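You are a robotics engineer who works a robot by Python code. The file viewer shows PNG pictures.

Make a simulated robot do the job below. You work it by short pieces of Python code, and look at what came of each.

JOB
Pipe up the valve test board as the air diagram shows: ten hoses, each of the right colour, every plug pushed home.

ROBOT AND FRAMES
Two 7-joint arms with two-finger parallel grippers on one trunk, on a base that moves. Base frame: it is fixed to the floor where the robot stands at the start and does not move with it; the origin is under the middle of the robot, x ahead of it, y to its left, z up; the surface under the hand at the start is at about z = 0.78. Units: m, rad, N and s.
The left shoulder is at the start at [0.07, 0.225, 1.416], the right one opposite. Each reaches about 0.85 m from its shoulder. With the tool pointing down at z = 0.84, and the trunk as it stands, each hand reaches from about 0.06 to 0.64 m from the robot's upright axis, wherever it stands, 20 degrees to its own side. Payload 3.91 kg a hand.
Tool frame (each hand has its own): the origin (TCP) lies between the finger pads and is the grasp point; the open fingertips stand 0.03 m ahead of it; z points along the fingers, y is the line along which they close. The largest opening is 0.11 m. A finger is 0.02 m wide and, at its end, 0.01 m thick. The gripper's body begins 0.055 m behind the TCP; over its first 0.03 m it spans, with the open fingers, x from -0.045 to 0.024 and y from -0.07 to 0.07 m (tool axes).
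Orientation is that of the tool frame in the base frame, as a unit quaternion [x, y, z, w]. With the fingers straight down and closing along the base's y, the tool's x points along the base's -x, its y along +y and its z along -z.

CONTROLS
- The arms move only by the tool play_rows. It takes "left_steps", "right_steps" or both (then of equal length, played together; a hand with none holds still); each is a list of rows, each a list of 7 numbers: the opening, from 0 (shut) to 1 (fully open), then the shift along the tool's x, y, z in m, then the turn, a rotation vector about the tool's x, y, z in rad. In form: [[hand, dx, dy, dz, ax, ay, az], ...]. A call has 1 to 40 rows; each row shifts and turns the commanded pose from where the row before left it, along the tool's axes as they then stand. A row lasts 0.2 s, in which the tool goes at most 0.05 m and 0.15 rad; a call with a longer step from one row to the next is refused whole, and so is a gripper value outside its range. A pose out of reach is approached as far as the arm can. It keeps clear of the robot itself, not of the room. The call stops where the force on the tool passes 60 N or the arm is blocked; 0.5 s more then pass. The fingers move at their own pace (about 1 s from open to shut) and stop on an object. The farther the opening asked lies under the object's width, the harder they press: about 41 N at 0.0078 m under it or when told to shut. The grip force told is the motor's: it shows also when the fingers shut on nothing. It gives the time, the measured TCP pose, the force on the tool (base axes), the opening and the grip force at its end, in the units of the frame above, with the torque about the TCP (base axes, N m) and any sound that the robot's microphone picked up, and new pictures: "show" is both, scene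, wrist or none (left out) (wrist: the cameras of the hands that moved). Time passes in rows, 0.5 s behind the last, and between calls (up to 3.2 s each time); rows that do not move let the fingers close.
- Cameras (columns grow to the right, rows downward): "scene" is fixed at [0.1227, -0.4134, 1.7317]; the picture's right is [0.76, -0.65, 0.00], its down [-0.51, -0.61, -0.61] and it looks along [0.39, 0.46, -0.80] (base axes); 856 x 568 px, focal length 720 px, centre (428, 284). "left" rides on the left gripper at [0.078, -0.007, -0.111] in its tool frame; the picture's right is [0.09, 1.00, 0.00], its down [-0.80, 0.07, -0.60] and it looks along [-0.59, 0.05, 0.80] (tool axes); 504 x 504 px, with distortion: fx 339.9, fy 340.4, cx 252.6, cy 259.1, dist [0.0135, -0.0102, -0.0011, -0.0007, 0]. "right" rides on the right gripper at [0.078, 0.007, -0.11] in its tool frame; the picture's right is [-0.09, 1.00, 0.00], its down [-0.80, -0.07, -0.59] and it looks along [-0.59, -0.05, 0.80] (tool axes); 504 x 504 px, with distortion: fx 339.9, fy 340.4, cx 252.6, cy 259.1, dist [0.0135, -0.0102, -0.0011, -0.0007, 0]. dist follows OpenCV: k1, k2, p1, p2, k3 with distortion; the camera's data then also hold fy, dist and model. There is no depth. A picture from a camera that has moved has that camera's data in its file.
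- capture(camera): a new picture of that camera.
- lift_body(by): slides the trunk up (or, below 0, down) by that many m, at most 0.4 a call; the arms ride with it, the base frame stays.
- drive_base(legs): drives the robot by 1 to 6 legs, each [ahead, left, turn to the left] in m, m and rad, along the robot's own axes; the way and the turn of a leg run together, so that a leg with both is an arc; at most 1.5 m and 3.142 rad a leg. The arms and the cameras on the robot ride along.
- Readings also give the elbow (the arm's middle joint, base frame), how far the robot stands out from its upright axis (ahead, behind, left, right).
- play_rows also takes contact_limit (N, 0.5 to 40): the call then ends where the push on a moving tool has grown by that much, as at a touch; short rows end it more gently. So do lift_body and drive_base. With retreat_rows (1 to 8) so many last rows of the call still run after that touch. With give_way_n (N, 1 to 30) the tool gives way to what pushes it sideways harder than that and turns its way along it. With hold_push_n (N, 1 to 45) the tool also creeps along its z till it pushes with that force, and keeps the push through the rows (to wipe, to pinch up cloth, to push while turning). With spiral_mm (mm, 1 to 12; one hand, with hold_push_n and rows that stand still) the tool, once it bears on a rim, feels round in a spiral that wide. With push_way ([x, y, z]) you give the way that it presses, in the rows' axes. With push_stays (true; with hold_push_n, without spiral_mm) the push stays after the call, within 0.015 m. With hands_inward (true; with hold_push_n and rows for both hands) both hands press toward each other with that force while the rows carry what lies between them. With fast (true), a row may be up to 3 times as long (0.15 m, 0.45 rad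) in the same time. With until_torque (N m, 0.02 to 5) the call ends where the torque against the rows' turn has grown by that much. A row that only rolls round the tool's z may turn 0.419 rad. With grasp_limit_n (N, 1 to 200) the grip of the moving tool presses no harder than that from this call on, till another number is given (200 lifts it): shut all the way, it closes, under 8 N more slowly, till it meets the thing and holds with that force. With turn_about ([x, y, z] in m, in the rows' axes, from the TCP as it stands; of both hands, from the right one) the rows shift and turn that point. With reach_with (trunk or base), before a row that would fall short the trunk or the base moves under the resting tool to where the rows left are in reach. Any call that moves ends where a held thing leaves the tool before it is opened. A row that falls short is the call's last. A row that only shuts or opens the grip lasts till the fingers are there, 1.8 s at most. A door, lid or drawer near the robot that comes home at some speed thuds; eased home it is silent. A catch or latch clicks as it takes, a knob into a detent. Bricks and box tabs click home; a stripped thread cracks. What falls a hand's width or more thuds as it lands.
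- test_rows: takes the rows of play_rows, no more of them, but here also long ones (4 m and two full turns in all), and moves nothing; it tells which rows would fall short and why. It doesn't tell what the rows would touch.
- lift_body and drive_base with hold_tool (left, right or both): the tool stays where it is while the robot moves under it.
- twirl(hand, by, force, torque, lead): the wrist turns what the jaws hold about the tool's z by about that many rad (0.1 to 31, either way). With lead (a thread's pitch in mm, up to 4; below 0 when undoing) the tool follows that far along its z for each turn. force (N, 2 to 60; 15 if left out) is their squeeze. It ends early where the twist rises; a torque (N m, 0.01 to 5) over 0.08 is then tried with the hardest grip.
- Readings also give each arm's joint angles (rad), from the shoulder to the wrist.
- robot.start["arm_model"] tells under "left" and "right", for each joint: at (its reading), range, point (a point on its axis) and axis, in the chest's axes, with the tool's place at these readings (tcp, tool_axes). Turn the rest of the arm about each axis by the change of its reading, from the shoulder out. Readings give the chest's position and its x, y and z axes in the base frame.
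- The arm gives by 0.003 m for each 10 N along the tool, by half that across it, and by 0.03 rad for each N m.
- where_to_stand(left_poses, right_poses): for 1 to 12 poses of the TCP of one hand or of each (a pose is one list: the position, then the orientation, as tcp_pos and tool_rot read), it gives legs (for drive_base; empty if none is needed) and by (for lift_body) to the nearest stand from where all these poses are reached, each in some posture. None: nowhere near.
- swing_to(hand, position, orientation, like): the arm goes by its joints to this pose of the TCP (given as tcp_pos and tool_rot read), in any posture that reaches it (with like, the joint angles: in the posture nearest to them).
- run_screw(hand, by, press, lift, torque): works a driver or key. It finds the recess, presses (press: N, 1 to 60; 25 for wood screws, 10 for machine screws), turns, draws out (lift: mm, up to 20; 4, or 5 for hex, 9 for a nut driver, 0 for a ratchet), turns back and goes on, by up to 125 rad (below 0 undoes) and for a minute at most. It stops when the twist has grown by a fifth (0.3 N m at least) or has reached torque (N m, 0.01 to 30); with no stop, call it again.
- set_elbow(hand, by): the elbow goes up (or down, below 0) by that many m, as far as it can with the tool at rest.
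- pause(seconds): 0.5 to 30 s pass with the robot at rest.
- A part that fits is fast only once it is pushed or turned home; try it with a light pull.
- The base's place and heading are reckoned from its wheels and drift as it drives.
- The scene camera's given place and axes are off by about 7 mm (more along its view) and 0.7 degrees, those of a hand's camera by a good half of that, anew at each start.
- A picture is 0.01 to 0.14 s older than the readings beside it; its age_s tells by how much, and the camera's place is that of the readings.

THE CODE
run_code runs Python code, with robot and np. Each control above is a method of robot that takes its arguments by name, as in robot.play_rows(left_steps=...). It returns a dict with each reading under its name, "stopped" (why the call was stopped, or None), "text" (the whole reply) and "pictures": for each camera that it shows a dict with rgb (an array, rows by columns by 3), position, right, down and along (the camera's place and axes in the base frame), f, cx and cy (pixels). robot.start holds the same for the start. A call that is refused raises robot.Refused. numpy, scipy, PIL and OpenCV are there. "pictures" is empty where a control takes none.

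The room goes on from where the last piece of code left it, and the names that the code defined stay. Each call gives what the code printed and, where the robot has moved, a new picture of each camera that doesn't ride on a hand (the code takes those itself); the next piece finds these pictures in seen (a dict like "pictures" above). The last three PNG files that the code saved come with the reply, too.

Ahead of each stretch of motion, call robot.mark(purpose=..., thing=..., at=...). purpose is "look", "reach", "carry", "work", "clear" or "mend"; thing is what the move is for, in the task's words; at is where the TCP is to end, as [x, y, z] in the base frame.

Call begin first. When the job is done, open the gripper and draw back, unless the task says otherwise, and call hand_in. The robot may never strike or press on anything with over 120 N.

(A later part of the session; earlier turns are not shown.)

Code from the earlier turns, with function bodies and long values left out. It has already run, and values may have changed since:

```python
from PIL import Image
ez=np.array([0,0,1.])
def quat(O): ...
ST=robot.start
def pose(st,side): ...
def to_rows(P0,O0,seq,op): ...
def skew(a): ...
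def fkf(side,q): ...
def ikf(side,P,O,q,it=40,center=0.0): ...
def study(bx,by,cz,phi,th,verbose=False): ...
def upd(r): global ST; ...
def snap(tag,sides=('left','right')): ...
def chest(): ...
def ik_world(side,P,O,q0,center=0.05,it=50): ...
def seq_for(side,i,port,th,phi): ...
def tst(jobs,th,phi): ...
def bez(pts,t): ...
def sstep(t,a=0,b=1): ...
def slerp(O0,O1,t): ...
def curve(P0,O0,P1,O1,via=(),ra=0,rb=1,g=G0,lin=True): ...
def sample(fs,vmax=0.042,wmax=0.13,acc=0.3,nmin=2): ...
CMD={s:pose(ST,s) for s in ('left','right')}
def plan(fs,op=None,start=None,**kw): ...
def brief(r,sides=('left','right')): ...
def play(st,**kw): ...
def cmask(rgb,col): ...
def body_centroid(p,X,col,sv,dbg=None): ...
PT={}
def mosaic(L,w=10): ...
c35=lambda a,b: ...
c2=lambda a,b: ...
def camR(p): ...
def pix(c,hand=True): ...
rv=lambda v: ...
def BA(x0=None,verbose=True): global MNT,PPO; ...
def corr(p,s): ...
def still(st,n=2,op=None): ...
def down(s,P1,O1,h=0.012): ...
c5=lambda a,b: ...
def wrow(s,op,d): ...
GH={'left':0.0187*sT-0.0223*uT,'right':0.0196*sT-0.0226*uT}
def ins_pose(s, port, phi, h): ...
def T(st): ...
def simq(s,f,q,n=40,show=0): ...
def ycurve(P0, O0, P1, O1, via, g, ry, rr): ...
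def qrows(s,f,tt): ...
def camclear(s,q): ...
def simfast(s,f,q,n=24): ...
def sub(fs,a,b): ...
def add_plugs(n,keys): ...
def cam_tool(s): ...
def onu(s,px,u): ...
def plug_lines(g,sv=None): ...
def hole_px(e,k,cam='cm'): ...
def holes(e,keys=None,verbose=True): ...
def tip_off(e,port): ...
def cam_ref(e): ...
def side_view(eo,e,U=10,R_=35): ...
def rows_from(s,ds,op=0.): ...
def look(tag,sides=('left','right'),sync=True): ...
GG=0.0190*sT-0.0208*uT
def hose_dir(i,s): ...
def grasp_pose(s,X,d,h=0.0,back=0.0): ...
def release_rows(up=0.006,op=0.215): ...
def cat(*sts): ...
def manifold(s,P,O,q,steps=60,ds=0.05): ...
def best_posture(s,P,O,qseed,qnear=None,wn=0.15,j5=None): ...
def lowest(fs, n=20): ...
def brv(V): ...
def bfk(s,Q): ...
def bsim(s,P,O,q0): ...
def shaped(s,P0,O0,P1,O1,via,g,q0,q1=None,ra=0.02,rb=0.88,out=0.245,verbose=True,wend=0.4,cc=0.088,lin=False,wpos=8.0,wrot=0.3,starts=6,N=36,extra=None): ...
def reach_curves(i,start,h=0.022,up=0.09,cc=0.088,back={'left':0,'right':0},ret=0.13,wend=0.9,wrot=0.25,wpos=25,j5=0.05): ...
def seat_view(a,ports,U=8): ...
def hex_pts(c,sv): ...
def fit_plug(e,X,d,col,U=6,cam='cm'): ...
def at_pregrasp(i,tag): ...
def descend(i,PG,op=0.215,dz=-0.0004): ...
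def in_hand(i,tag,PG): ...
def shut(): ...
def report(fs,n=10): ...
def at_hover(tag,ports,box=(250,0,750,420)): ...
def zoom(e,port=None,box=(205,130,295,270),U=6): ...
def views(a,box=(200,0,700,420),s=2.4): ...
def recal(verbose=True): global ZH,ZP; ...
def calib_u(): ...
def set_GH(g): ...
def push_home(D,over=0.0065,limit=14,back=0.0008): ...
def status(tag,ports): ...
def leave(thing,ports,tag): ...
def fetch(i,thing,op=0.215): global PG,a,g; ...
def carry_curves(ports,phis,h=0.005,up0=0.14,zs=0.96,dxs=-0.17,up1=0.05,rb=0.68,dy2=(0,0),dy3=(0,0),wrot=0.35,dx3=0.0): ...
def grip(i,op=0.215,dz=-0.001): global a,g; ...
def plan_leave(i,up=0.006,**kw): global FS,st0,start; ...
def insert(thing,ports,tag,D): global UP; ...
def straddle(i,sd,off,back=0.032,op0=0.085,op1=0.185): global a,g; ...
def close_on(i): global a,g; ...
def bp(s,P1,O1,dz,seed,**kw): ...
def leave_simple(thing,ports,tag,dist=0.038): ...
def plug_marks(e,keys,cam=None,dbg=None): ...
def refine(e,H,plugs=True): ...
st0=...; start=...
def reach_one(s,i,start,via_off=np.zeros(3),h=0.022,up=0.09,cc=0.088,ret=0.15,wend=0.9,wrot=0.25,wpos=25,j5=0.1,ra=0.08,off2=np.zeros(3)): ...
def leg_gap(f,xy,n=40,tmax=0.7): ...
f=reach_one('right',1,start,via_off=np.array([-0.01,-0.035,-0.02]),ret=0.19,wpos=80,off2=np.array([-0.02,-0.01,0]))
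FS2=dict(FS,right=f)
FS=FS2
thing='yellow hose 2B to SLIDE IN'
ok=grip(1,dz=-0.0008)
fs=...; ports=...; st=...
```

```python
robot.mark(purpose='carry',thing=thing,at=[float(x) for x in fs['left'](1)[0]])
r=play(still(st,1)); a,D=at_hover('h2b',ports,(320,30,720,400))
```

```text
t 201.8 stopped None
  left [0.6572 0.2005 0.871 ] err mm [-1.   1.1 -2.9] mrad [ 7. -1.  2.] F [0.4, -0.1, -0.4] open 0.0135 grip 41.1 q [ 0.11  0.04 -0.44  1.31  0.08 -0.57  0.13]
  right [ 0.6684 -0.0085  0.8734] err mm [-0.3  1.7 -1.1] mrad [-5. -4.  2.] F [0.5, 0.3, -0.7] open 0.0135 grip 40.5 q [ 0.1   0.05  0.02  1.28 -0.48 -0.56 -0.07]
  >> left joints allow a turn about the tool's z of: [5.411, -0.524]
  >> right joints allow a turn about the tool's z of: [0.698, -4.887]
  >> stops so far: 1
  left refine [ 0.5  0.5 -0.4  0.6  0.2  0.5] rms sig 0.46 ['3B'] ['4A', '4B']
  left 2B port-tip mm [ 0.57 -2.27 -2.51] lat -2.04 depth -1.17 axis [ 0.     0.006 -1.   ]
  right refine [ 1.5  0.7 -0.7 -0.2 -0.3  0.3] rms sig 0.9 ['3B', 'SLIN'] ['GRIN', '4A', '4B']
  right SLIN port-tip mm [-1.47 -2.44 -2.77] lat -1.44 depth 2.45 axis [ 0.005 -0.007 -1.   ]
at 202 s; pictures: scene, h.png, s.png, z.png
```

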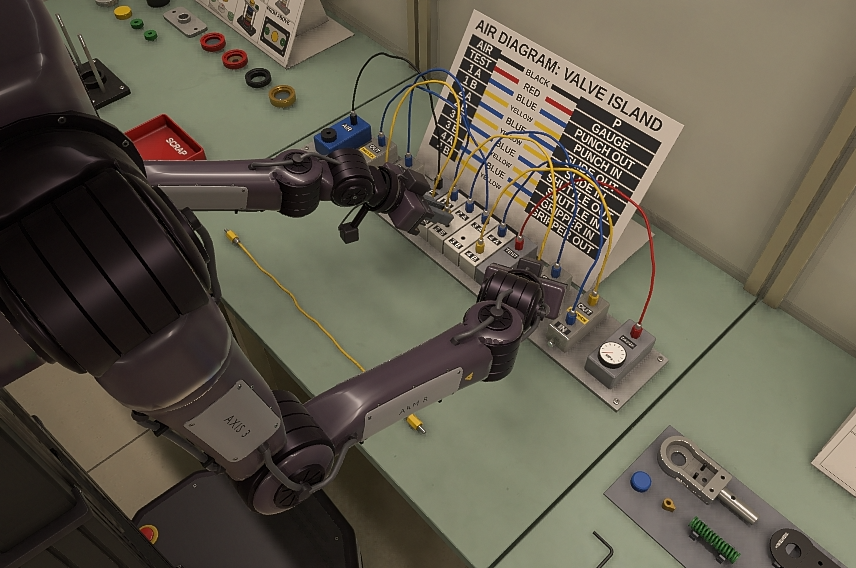

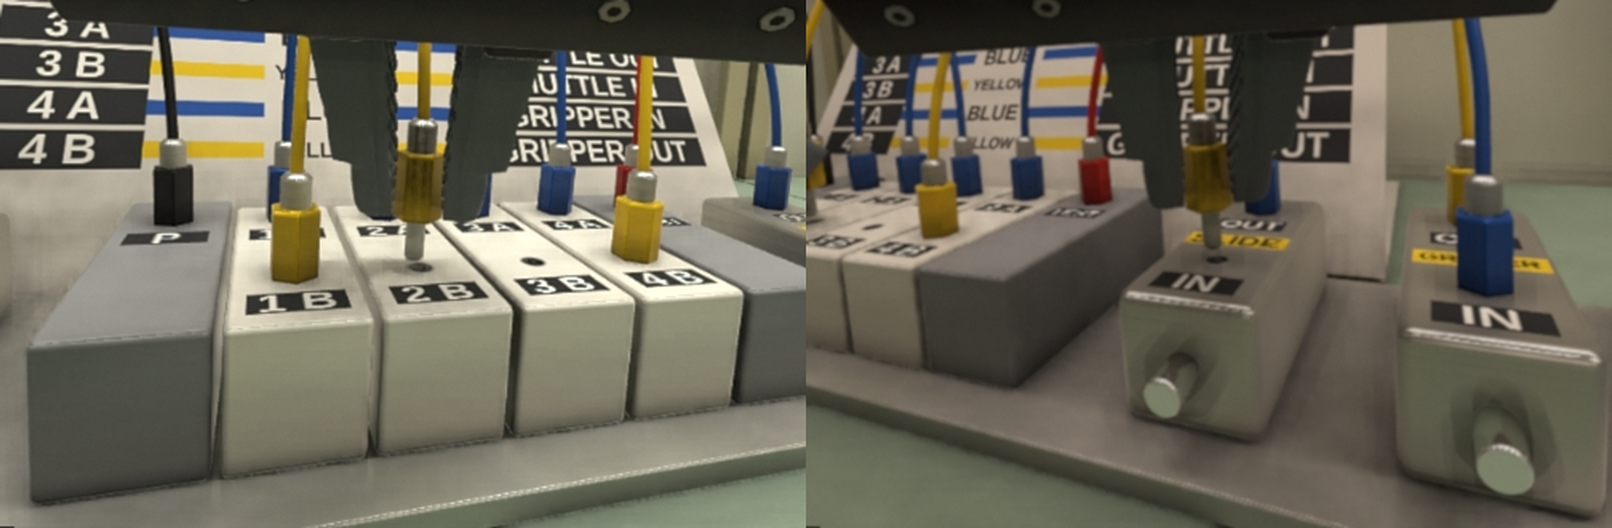

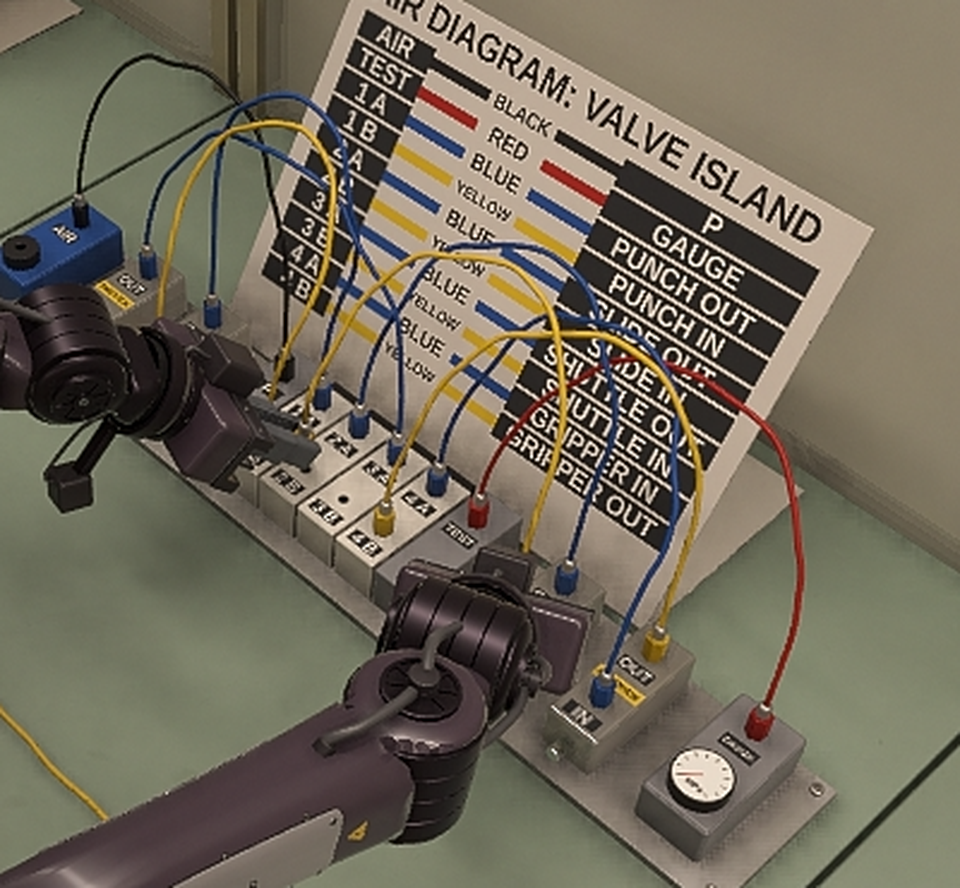

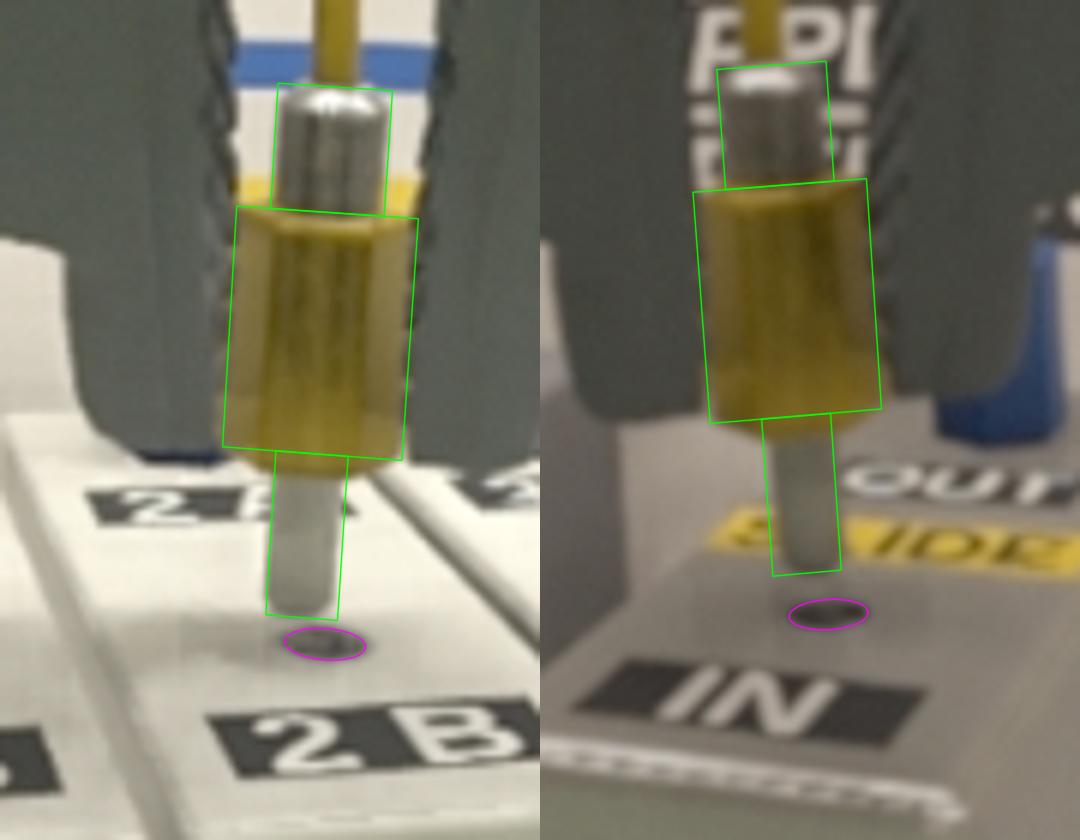

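```python
print({s:(a[s]['Pm'],a[s]['Pr']) for s in a})
a,D=at_hover('h2b2',ports,(320,30,720,400))
print({s:(a[s]['Pm'],a[s]['Pr']) for s in a})
```

```text
{'left': (array([0.6571, 0.2008, 0.8717]), array([0.6576, 0.2013, 0.8713])), 'right': (array([ 0.6684, -0.0082,  0.8729]), array([ 0.6699, -0.0075,  0.8722]))}
  left refine [ 0.5  0.5 -0.4  0.6  0.2  0.5] rms sig 0.44 ['3B'] ['4A', '4B']
  left 2B port-tip mm [ 0.57 -2.26 -2.51] lat -2.04 depth -1.17 axis [ 0.     0.006 -1.   ]
  right refine [ 1.5  0.7 -0.7 -0.2 -0.3  0.3] rms sig 0.89 ['3B', 'SLIN'] ['GRIN', '4A', '4B']
  right SLIN port-tip mm [-1.47 -2.45 -2.76] lat -1.45 depth 2.45 axis [ 0.005 -0.007 -1.   ]
{'left': (array([0.6571, 0.2008, 0.8717]), array([0.6576, 0.2013, 0.8713])), 'right': (array([ 0.6684, -0.0082,  0.8729]), array([ 0.6699, -0.0075,  0.8722]))}
at 202 s; pictures: h.png, s.png, z.png
```

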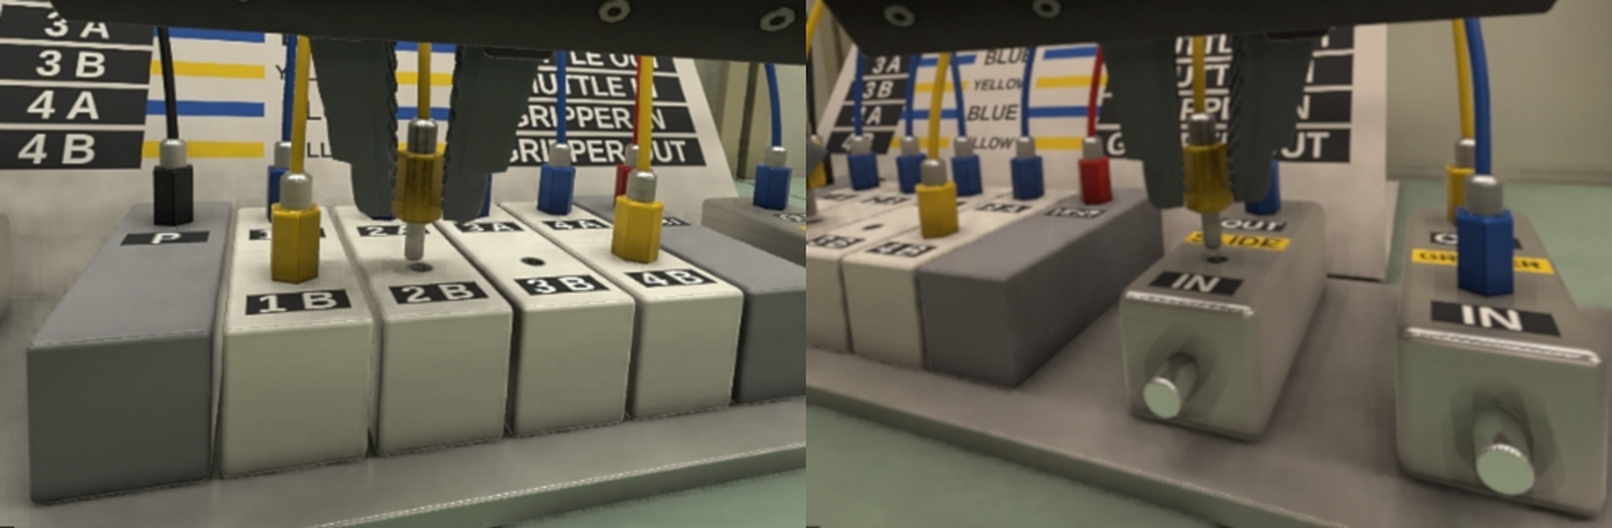

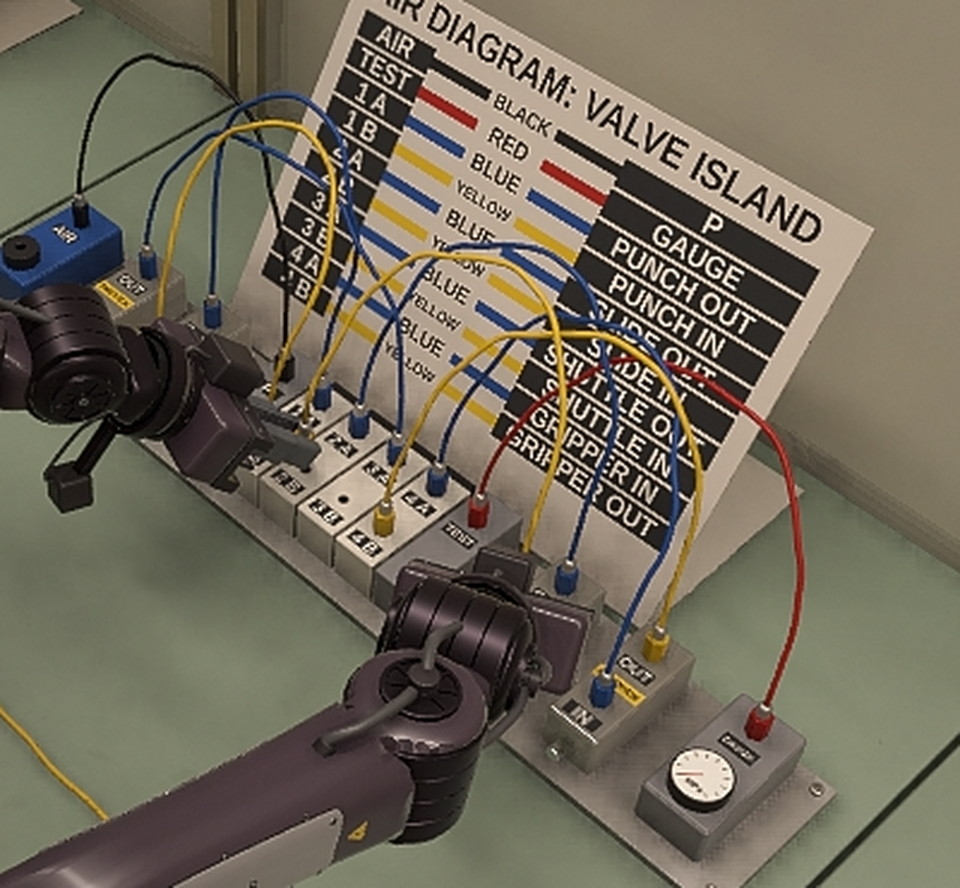

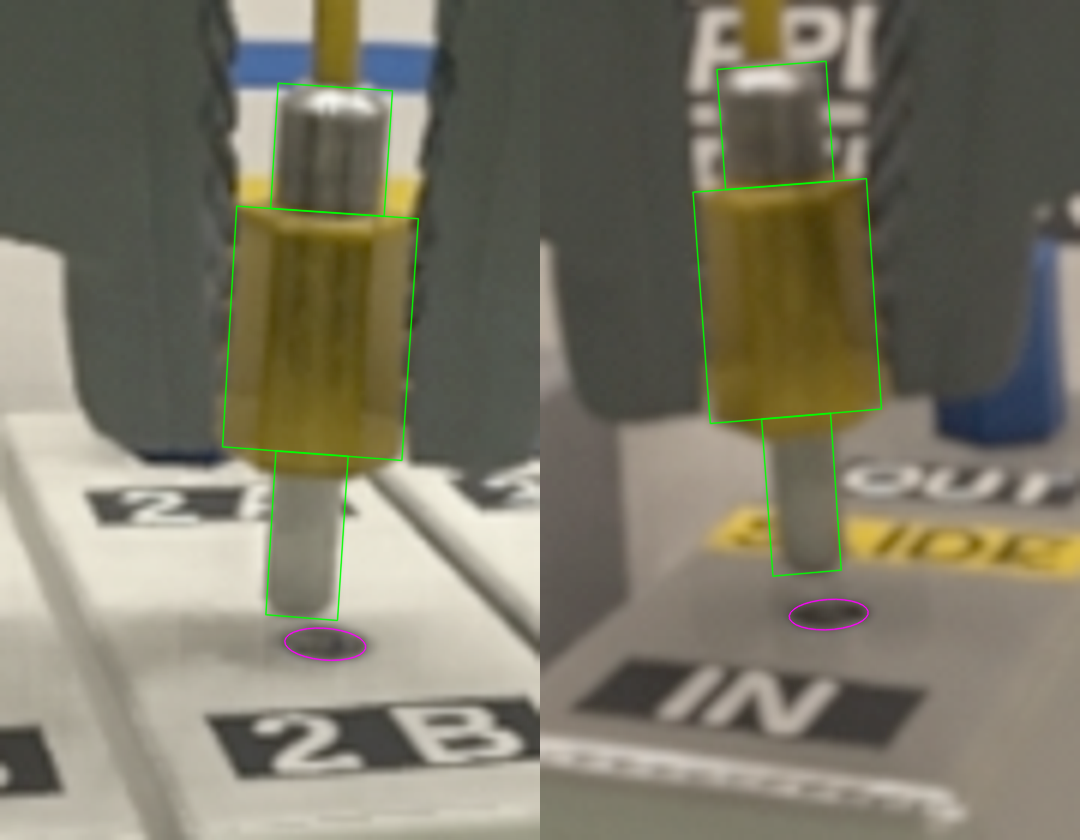

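```python
GH['left'][1]+=0.0003
D={s:tip_off(a[s],p) for s,p in zip(('left','right'),ports)}
robot.mark(purpose='carry',thing=thing,at=[float(x) for x in CMD['left'][0]+np.r_[D['left'][:2],0]])
st={s+'_steps':rows_from(s,[np.r_[D[s][:2],0]*0.6,np.r_[D[s][:2],0]*0.4]) for s in D}
r=play(still(st,1)); a,D=at_hover('h2b3',ports,(320,30,720,400))
```

```text
left 2B port-tip mm [ 0.49 -2.55 -2.52] lat -2.34 depth -1.17 axis [ 0.     0.006 -1.   ]
  right SLIN port-tip mm [-1.47 -2.45 -2.76] lat -1.45 depth 2.45 axis [ 0.005 -0.007 -1.   ]
t 202.6 stopped None
  left [0.6566 0.1989 0.872 ] err mm [-1.   0.6  0.3] mrad [ 2. -1.  2.] F [0.1, -0.7, 0.7] open 0.0135 grip 41.0 q [ 0.11  0.04 -0.45  1.3   0.08 -0.57  0.13]
  right [ 0.6676 -0.0118  0.8718] err mm [ 0.7 -1.2 -1.1] mrad [ 2.  1. -1.] F [0.1, 0.2, -0.1] open 0.0135 grip 41.0 q [ 0.1   0.05  0.02  1.29 -0.48 -0.56 -0.06]
  >> left joints allow a turn about the tool's z of: [5.411, -0.524]
  >> right joints allow a turn about the tool's z of: [0.698, -4.887]
  >> stops so far: 1
  left refine [0.8 0.1 0.  0.2 0.  0.7] rms sig 0.41 ['2B', '3B'] ['1B', '4A', '4B']
  left 2B port-tip mm [-0.44  0.48 -2.44] lat 0.33 depth 0.55 axis [ 0.001  0.007 -1.   ]
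  right refine [ 1.   1.2  0.  -0.5 -0.1 -0.2] rms sig 0.46 ['3B', 'SLIN'] ['GRIN', '4A', 'TEST', '4B']
  right SLIN port-tip mm [-0.34  0.53 -2.73] lat 0.65 depth 0.05 axis [ 0.005 -0.006 -1.   ]
at 203 s; pictures: scene, h.png, s.png, z.png
```

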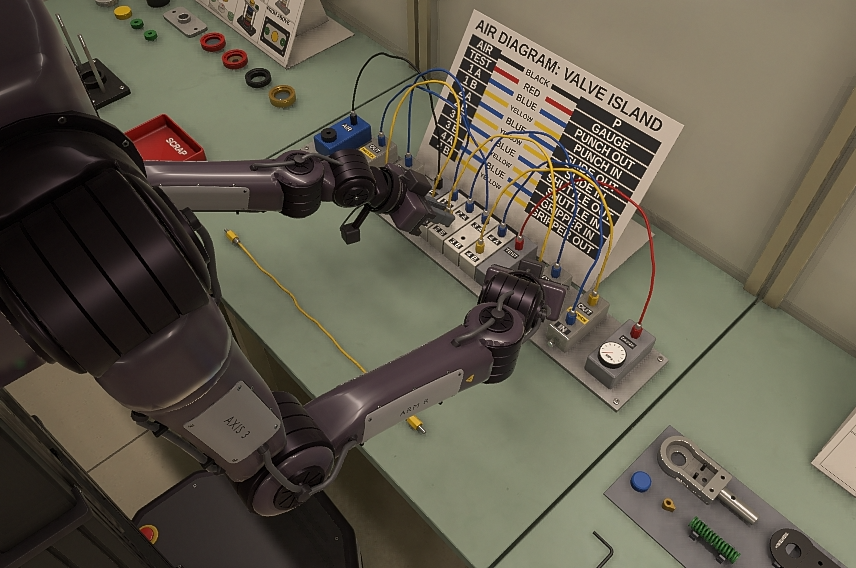

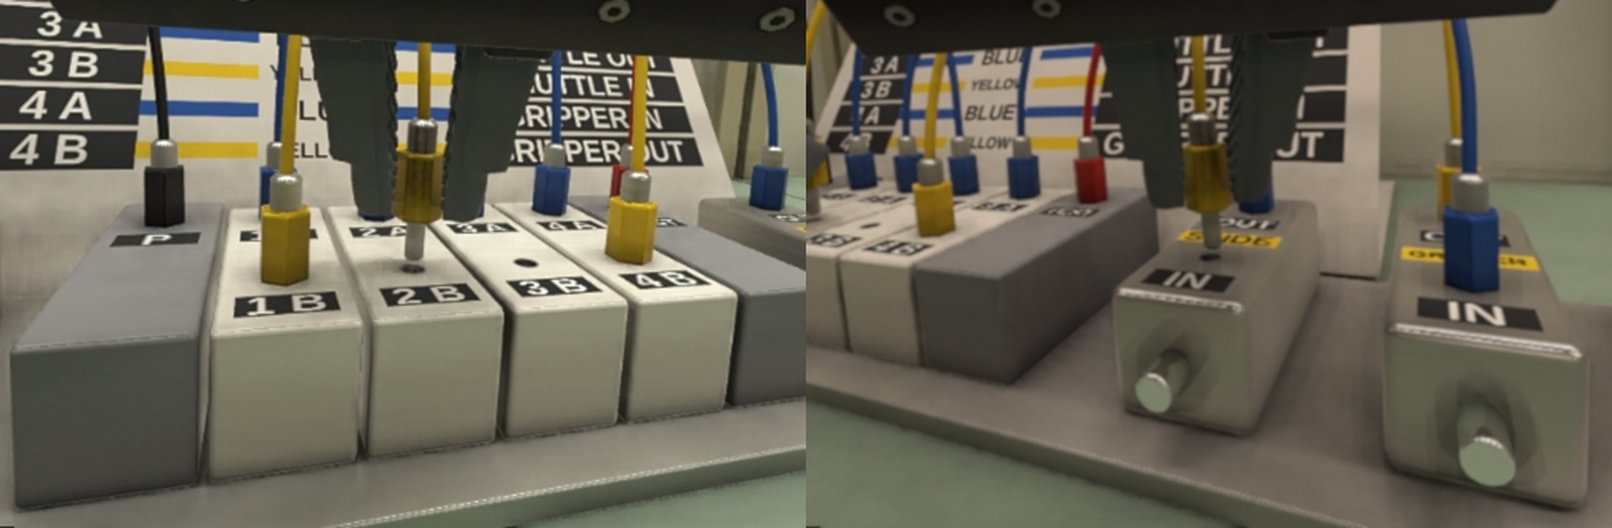

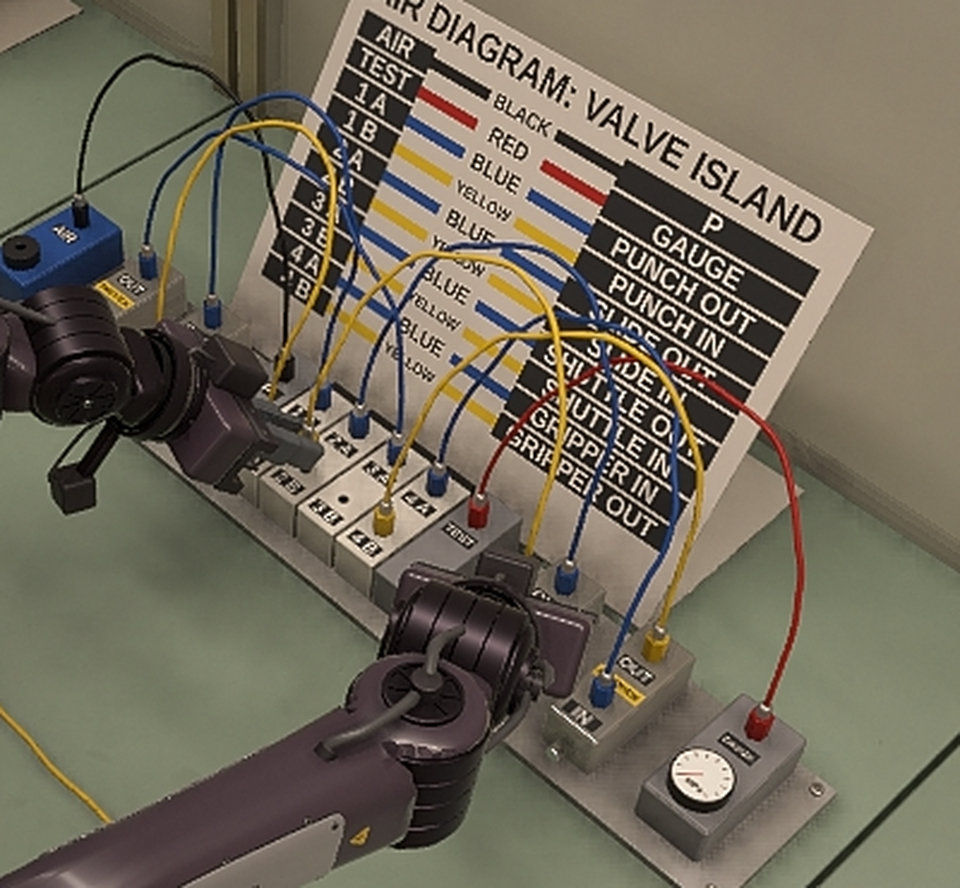

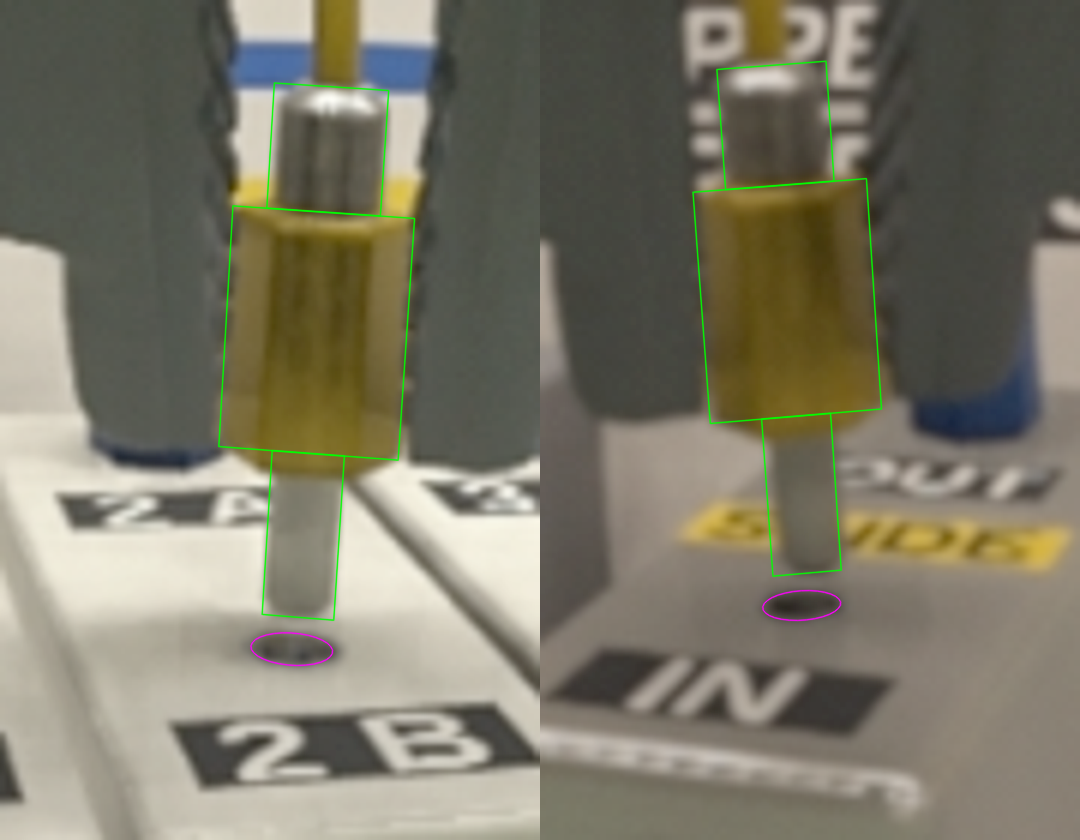

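```python
GH['right'][1]-=0.0002
D={s:tip_off(a[s],p) for s,p in zip(('left','right'),ports)}
ok=insert(thing,ports,'i2b',D)
if ok:
    st0,start=release_rows(UP)
    if UP==0: st0={k:v[1:] for k,v in st0.items()}
    FS=reach_curves(7,start,h=0.018,j5=0.4,ret=0.15); st=cat(st0,plan(FS,{'left':0.215,'right':0.215},start=start)); print(len(st['left_steps']),T(st))
    for t in np.linspace(0,1,11): print(round(t,1),[ (FS[s](t)[0].round(3),FS[s](t)[1][:,2].round(2)) for s in FS])
    lowest(FS)
```

```text
left 2B port-tip mm [-0.44  0.48 -2.44] lat 0.33 depth 0.55 axis [ 0.001  0.007 -1.   ]
  right SLIN port-tip mm [-0.43  0.71 -2.73] lat 0.85 depth 0.05 axis [ 0.005 -0.006 -1.   ]
t 205.4 stopped None
  left [0.6571 0.1992 0.8555] err mm [0.7 0.4 6.2] mrad [ -4. -11.  -2.] F [-1.5, -0.6, 7.8] open 0.0135 grip 41.5 q [ 0.13  0.03 -0.45  1.23  0.08 -0.51  0.13]
  right [ 0.6664 -0.0105  0.8558] err mm [-0.3  0.9  5.9] mrad [  3. -12.  -2.] F [0.8, -0.4, 8.3] open 0.0135 grip 40.6 q [ 0.12  0.05  0.01  1.21 -0.46 -0.5  -0.09]
  >> left_mean force: [-1.89, -0.16, 9.09]
  >> right_mean force: [0.7, -0.32, 8.82]
  >> left joints allow a turn about the tool's z of: [5.411, -0.524]
  >> right joints allow a turn about the tool's z of: [0.698, -4.887]
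  >> heard: snap, snap
  >> stops so far: 1
  left refine [ 0.4 -0.   0.1  0.2  0.1  0.1] rms sig 0.42 ['3B'] ['4A', '4B']
  left 2B port-tip mm [-0.77  0.15 13.26] lat -0.02 depth 0.78 axis [ 0.011  0.001 -1.   ]
  right refine [ 0.9  1.4 -0.1 -0.3 -0.  -0.2] rms sig 0.64 ['3B'] ['GRIN', '4A', 'TEST', '4B']
  right SLIN port-tip mm [ 0.07 -0.22 13.67] lat -0.37 depth 0.04 axis [ 0.017 -0.003 -1.   ]
home
left cost 0.93 w [ 0.14 -0.13  0.    0.05 -0.1  -0.11 -0.06 -0.17 -0.03  0.02 -0.01 -0.01  0.02 -0.   -0.02] 
   min j2 0.03 margin 0.23 cam 0.087 err 0.0002 end [ 0.14  0.61 -1.07  1.54  0.26 -1.74 -0.83] want [ 0.17  0.61 -1.13  1.53  0.43 -1.75 -0.96]
right cost 1.83 w [-0.18 -0.13 -0.05 -0.15 -0.17  0.28  0.2  -0.16  0.12  0.03  0.02 -0.02  0.04  0.01 -0.03] 
   min j2 0.06 margin 0.12 cam 0.081 err 0.0003 end [ 0.33  0.34 -1.32  1.36  0.41 -1.86 -0.87] want [ 0.36  0.33 -1.38  1.34  0.56 -1.87 -0.98]
24 every row is in reach
0.0 [(array([0.656, 0.199, 0.855]), array([ 0.7 , -0.19, -0.68])), (array([ 0.667, -0.011,  0.855]), array([ 0.65,  0.34, -0.68]))]
0.1 [(array([0.624, 0.213, 0.886]), array([ 0.7 , -0.19, -0.68])), (array([ 0.636, -0.024,  0.886]), array([ 0.65,  0.34, -0.68]))]
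0.2 [(array([0.589, 0.234, 0.907]), array([ 0.7 , -0.14, -0.7 ])), (array([ 0.604, -0.031,  0.907]), array([ 0.65,  0.25, -0.72]))]
0.3 [(array([0.554, 0.261, 0.919]), array([ 0.67, -0.05, -0.74])), (array([ 0.571, -0.033,  0.919]), array([ 0.64,  0.12, -0.76]))]
0.4 [(array([0.52 , 0.292, 0.924]), array([ 0.62,  0.05, -0.79])), (array([ 0.537, -0.033,  0.923]), array([ 0.61,  0.  , -0.79]))]
0.5 [(array([0.488, 0.324, 0.922]), array([ 0.53,  0.15, -0.83])), (array([ 0.505, -0.033,  0.919]), array([ 0.58, -0.07, -0.81]))]
0.6 [(array([0.46 , 0.356, 0.913]), array([ 0.43,  0.27, -0.86])), (array([ 0.475, -0.032,  0.911]), array([ 0.51, -0.15, -0.85]))]
0.7 [(array([0.436, 0.383, 0.898]), array([ 0.28,  0.41, -0.87])), (array([ 0.451, -0.028,  0.897]), array([ 0.38, -0.28, -0.88]))]
0.8 [(array([0.419, 0.405, 0.878]), array([ 0.12,  0.55, -0.82])), (array([ 0.433, -0.022,  0.878]), array([ 0.2 , -0.47, -0.86]))]
0.9 [(array([0.408, 0.419, 0.854]), array([ 0.01,  0.66, -0.75])), (array([ 0.422, -0.017,  0.854]), array([ 0.05, -0.64, -0.77]))]
1.0 [(array([0.403, 0.425, 0.827]), array([-0.02,  0.68, -0.73])), (array([ 0.417, -0.016,  0.827]), array([ 0.02, -0.68, -0.73]))]
  left lowest [0.406 0.355 0.837] over board [0.646 0.253 0.909]
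  right lowest [0.415 0.055 0.837] over board [ 0.641 -0.081  0.877]
at 205 s; pictures: scene, z.png
```

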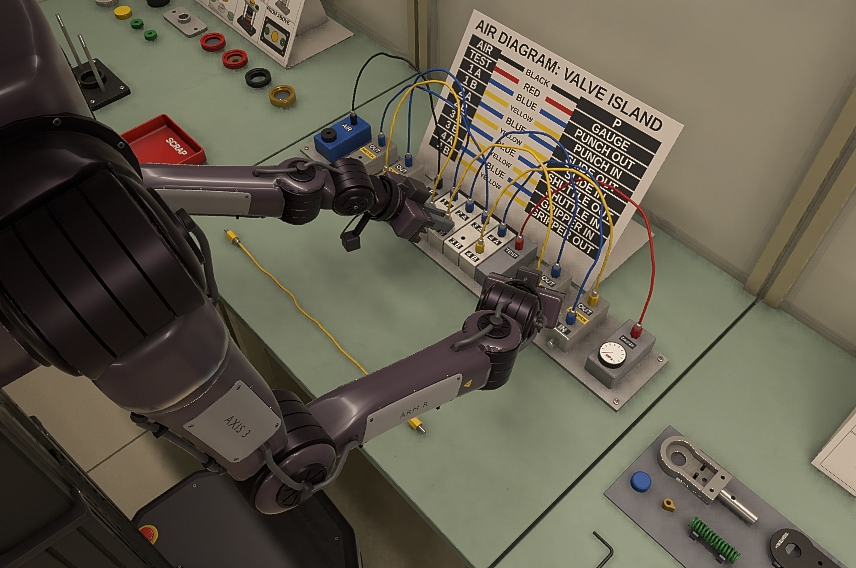

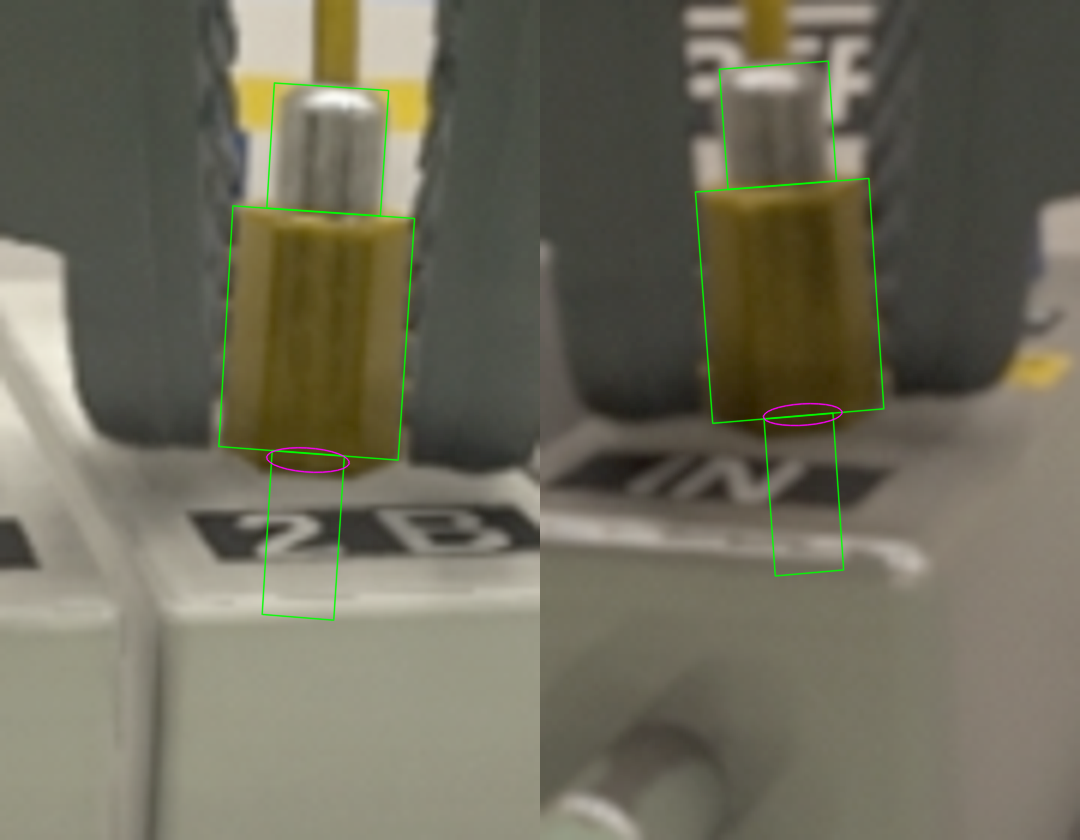

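```python
ok=leave(thing,ports,'l2b')
thing='yellow hose 3B to SHUTTLE IN'
if ok: ok=fetch(7,thing)
print(ok)
Image.open('seat.png').save('seat.png')
```

```text
t 207.8 stopped None
  left [0.6247 0.2138 0.8867] err mm [1.2 1.2 0.8] mrad [-0.  0.  1.] F [0.6, 0.9, 0.4] open 0.0234 grip 0.0 q [-0.01  0.1  -0.44  1.49  0.09 -0.62  0.12]
  right [ 0.6346 -0.0231  0.8871] err mm [-1.7  1.1  0.9] mrad [ 7.  4. -4.] F [0.1, -0.1, 0.3] open 0.0234 grip 0.1 q [-0.01  0.06  0.07  1.45 -0.54 -0.61 -0.03]
  >> left joints allow a turn about the tool's z of: [5.236, -0.698]
  >> right joints allow a turn about the tool's z of: [0.698, -4.712]
  >> stops so far: 1
  left refine [ 0.5  0.1  0.2  0.1 -0.2  0.4] rms sig 0.34 ['3B'] ['4A', '4B']
  right refine [ 0.7  0.9 -0.3 -0.1  0.3  0.4] rms sig 0.44 [] ['GRIN', '4B']
t 213.2 stopped None
  left [0.4044 0.4245 0.8273] err mm [ 0.9 -0.6 -0. ] mrad [-5. -3. -3.] F [0.0, 0.2, -0.7] open 0.0234 grip 0.0 q [ 0.14  0.62 -1.06  1.57  0.24 -1.74 -0.8 ]
  right [ 0.4147 -0.0145  0.8291] err mm [-2.3  1.   1.8] mrad [-0.  3.  0.] F [-0.3, 0.3, 0.4] open 0.0234 grip 0.0 q [ 0.33  0.36 -1.34  1.4   0.41 -1.87 -0.86]
  >> left joints allow a turn about the tool's z of: [3.316, -0.175]
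  >> right joints allow a turn about the tool's z of: [0.0, -3.316]
  >> stops so far: 1
  L7 [0.4018 0.4435 0.7885] vs map mm [-1.1 -0.6 -0. ] yaw diff deg 0.1
  R7 [ 0.4166 -0.0346  0.7885] vs map mm [-1.  -0.1  0.1] yaw diff deg 0.6
True
at 213 s; pictures: scene, z.png, h.png, seat.png
```

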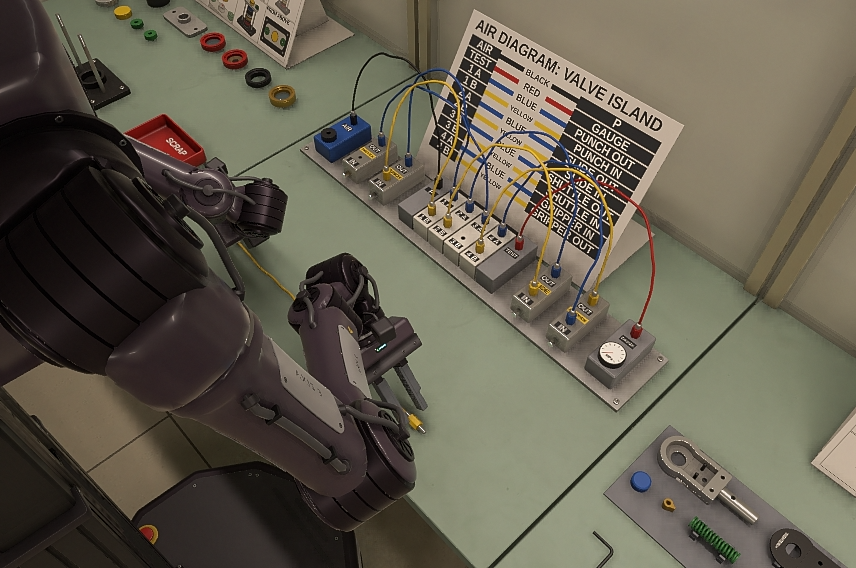

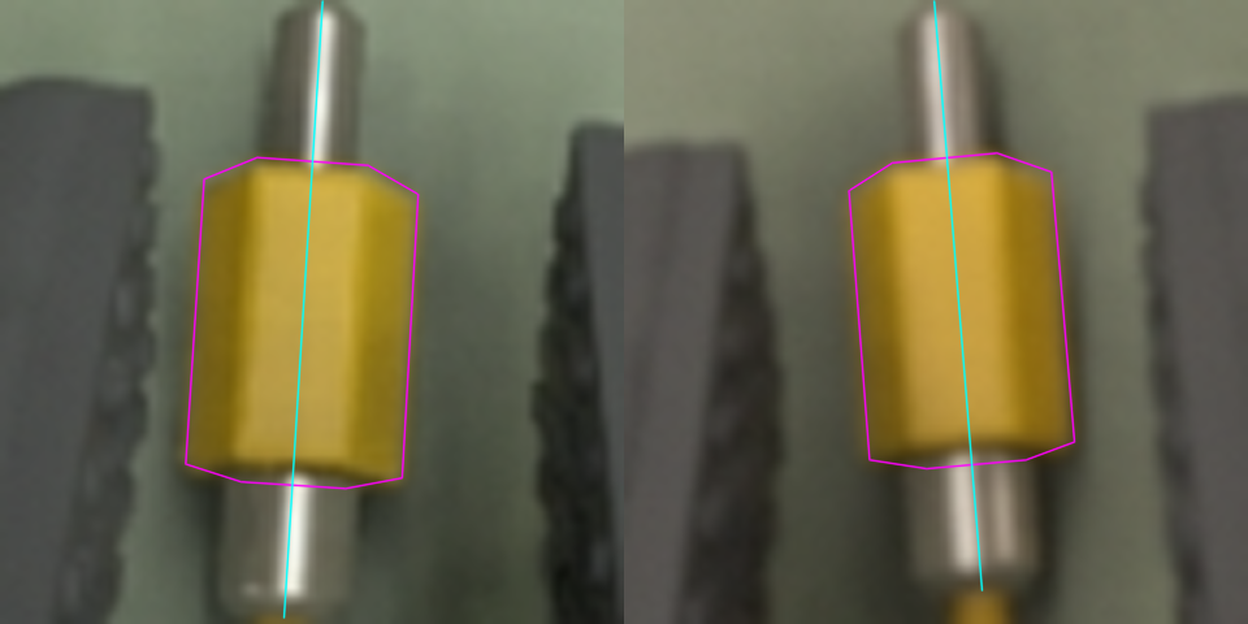

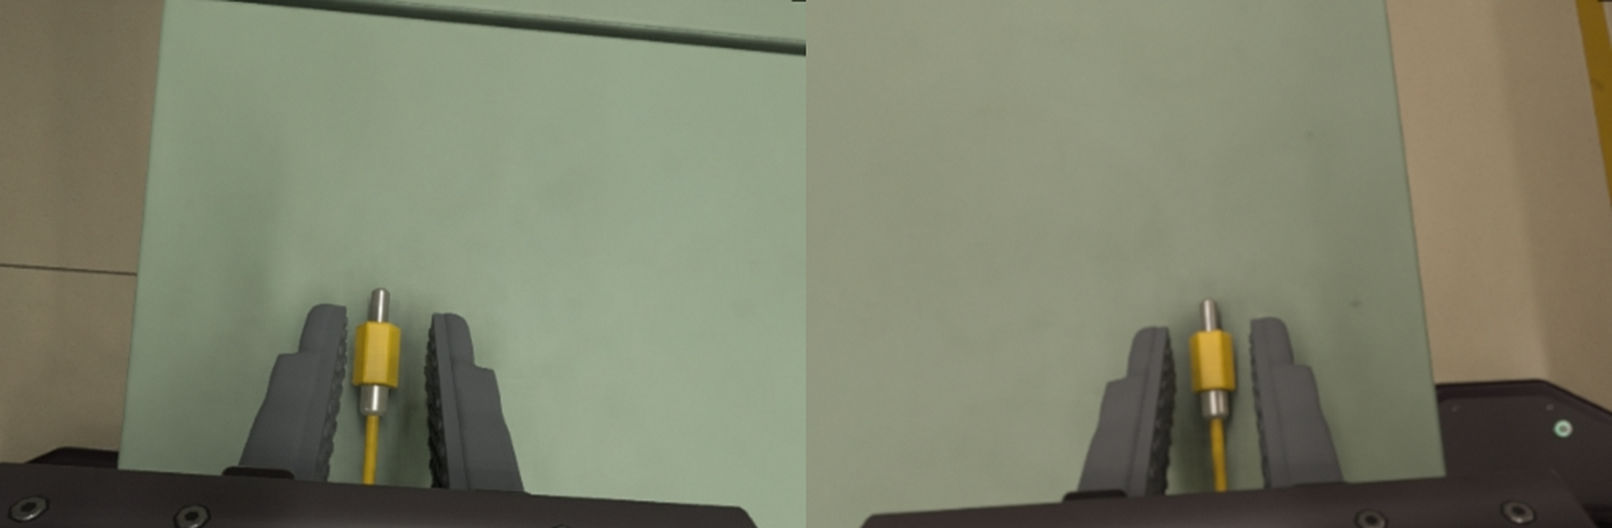

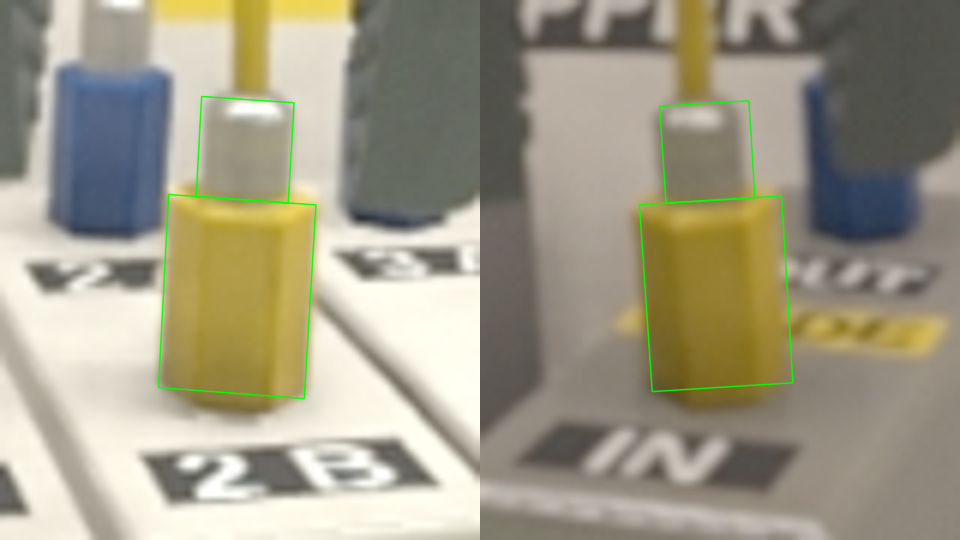

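```python
ok=grip(7,dz=-0.0006); print(ok)
if ok:
    ports=('SHIN','3B')
    fs=carry_curves(ports,(62,76),dy2=(0.0,-0.02),dy3=(0.0,0.0),dxs=-0.17,up0=0.13,dx3=-0.015)
    report(fs,20); lowest(fs); st=plan(fs); print(len(st['left_steps']),T(st))
```

```text
t 214.8 stopped None
  left [0.4035 0.4241 0.8072] err mm [ 1.1 -0.4 -1.5] mrad [ 3.  4. -5.] F [-1.6, 0.2, 3.2] open 0.0231 grip 0.1 q [ 0.14  0.59 -1.08  1.49  0.23 -1.71 -0.79]
  right [ 0.4147 -0.0149  0.8093] err mm [-1.1  0.7  0.6] mrad [-3.  6. -3.] F [0.6, 0.1, 0.0] open 0.0234 grip 0.0 q [ 0.31  0.32 -1.33  1.31  0.4  -1.81 -0.86]
  >> left_mean force: [-0.65, 0.54, 2.75]
  >> right_mean force: [-0.13, 0.21, 0.08]
  >> left joints allow a turn about the tool's z of: [3.491, -0.349]
  >> right joints allow a turn about the tool's z of: [0.175, -3.491]
  >> stops so far: 1
  left s 0.0188 y 0.0004 u -0.0198 axis y -0.013 z 0.8082
  right s 0.0191 y 0.0003 u -0.0202 axis y 0.018 z 0.8086
t 215.8 stopped None
  left [0.4029 0.4247 0.8085] err mm [ 0.5  0.2 -0.2] mrad [ 1.  3. -6.] F [2.0, 0.2, 2.2] open 0.0134 grip 41.3 q [ 0.14  0.59 -1.08  1.49  0.23 -1.7  -0.79]
  right [ 0.4146 -0.0154  0.8096] err mm [-1.2  0.2  0.9] mrad [-4. -2. -3.] F [0.1, 0.4, 3.3] open 0.0133 grip 41.1 q [ 0.32  0.33 -1.34  1.32  0.4  -1.81 -0.85]
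  >> left_mean force: [-0.3, -0.01, 3.08]
  >> right_mean force: [-0.36, 0.13, 1.53]
  >> left joints allow a turn about the tool's z of: [3.491, -0.349]
  >> right joints allow a turn about the tool's z of: [0.175, -3.491]
  >> stops so far: 1
  left s 0.0185 y 0.0004 u -0.0199 axis y -0.005 z 0.8084
  right s 0.0189 y -0.0001 u -0.0205 axis y 0.027 z 0.809
True
left cost 2.01 w [ 0.03 -0.17 -0.1   0.04 -0.12 -0.14  0.29 -0.23 -0.11  0.   -0.   -0.    0.   -0.   -0.  ] 
   min j2 0.59 margin 0.29 cam 0.088 err 0.0006 end [ 0.36  0.83 -0.82  1.27 -0.33 -0.05  0.84] want [ 0.12  0.38  0.04  1.2  -0.72 -0.35  0.19]
right cost 1.29 w [ 0.04 -0.02  0.13 -0.03 -0.13  0.13 -0.1  -0.12 -0.01  0.    0.   -0.   -0.    0.   -0.  ] 
   min j2 0.03 margin 0.18 cam 0.084 err 0.0003 end [ 0.26  0.03 -0.71  1.17  0.22 -0.6   0.33] want [ 0.38  0.16 -0.95  1.17  0.18 -0.64  0.63]
0.0 [0.402 0.443 0.787] [ 0.416 -0.034  0.788] taut 0.397 [-0.03  1.    0.  ] [ 0.04 -1.   -0.  ] wrists 0.181
0.0 [0.403 0.44  0.811] [ 0.418 -0.03   0.812] taut 0.391 [-0.02  1.   -0.07] [ 0.05 -0.99 -0.09] wrists 0.201
0.1 [0.407 0.438 0.833] [ 0.422 -0.022  0.834] taut 0.382 [ 0.01  0.98 -0.18] [ 0.06 -0.97 -0.22] wrists 0.235
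0.2 [0.414 0.436 0.853] [ 0.429 -0.011  0.854] taut 0.372 [ 0.06  0.96 -0.29] [ 0.05 -0.94 -0.34] wrists 0.27
0.2 [0.424 0.434 0.87 ] [0.438 0.002 0.87 ] taut 0.361 [ 0.11  0.92 -0.38] [ 0.05 -0.89 -0.46] wrists 0.301
0.2 [0.435 0.433 0.884] [0.449 0.016 0.884] taut 0.349 [ 0.15  0.87 -0.47] [ 0.04 -0.82 -0.58] wrists 0.325
0.3 [0.449 0.431 0.895] [0.463 0.032 0.896] taut 0.338 [ 0.18  0.81 -0.55] [ 0.03 -0.73 -0.68] wrists 0.343
0.4 [0.464 0.429 0.904] [0.478 0.047 0.905] taut 0.328 [ 0.2   0.75 -0.63] [ 0.02 -0.63 -0.78] wrists 0.355
0.4 [0.481 0.428 0.911] [0.494 0.063 0.912] taut 0.319 [ 0.2   0.66 -0.72] [ 0.01 -0.51 -0.86] wrists 0.366
0.4 [0.5   0.427 0.915] [0.512 0.078 0.916] taut 0.313 [ 0.17  0.55 -0.82] [ 0.01 -0.39 -0.92] wrists 0.377
0.5 [0.519 0.426 0.918] [0.531 0.092 0.918] taut 0.308 [ 0.13  0.41 -0.9 ] [ 0.01 -0.26 -0.96] wrists 0.389
0.6 [0.538 0.425 0.918] [0.55  0.105 0.918] taut 0.305 [ 0.08  0.25 -0.96] [ 0.01 -0.15 -0.99] wrists 0.4
0.6 [0.558 0.425 0.916] [0.57  0.116 0.916] taut 0.302 [ 0.03  0.11 -0.99] [ 0.   -0.06 -1.  ] wrists 0.408
0.6 [0.577 0.424 0.912] [0.589 0.127 0.913] taut 0.297 [ 0.01  0.02 -1.  ] [ 0.   -0.01 -1.  ] wrists 0.41
0.7 [0.596 0.424 0.907] [0.608 0.135 0.908] taut 0.289 [ 0.  0. -1.] [ 0. -0. -1.] wrists 0.403
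0.8 [0.614 0.424 0.901] [0.625 0.142 0.901] taut 0.282 [ 0.  0. -1.] [ 0. -0. -1.] wrists 0.396
0.8 [0.63  0.423 0.893] [0.641 0.147 0.893] taut 0.276 [ 0.  0. -1.] [ 0. -0. -1.] wrists 0.391
0.8 [0.644 0.423 0.884] [0.656 0.151 0.884] taut 0.272 [ 0.  0. -1.] [ 0. -0. -1.] wrists 0.387
0.9 [0.656 0.423 0.875] [0.667 0.154 0.875] taut 0.270 [ 0.  0. -1.] [ 0. -0. -1.] wrists 0.384
1.0 [0.665 0.423 0.865] [0.676 0.155 0.865] taut 0.269 [ 0.  0. -1.] [ 0. -0. -1.] wrists 0.383
1.0 [0.67  0.423 0.855] [0.681 0.155 0.855] taut 0.268 [ 0.  0. -1.] [ 0. -0. -1.] wrists 0.383
  left lowest [0.405 0.354 0.818] over board [0.652 0.49  0.927]
  right lowest [0.413 0.055 0.818] over board [0.648 0.095 0.927]
24 every row is in reach
at 216 s; pictures: scene, z.png
```

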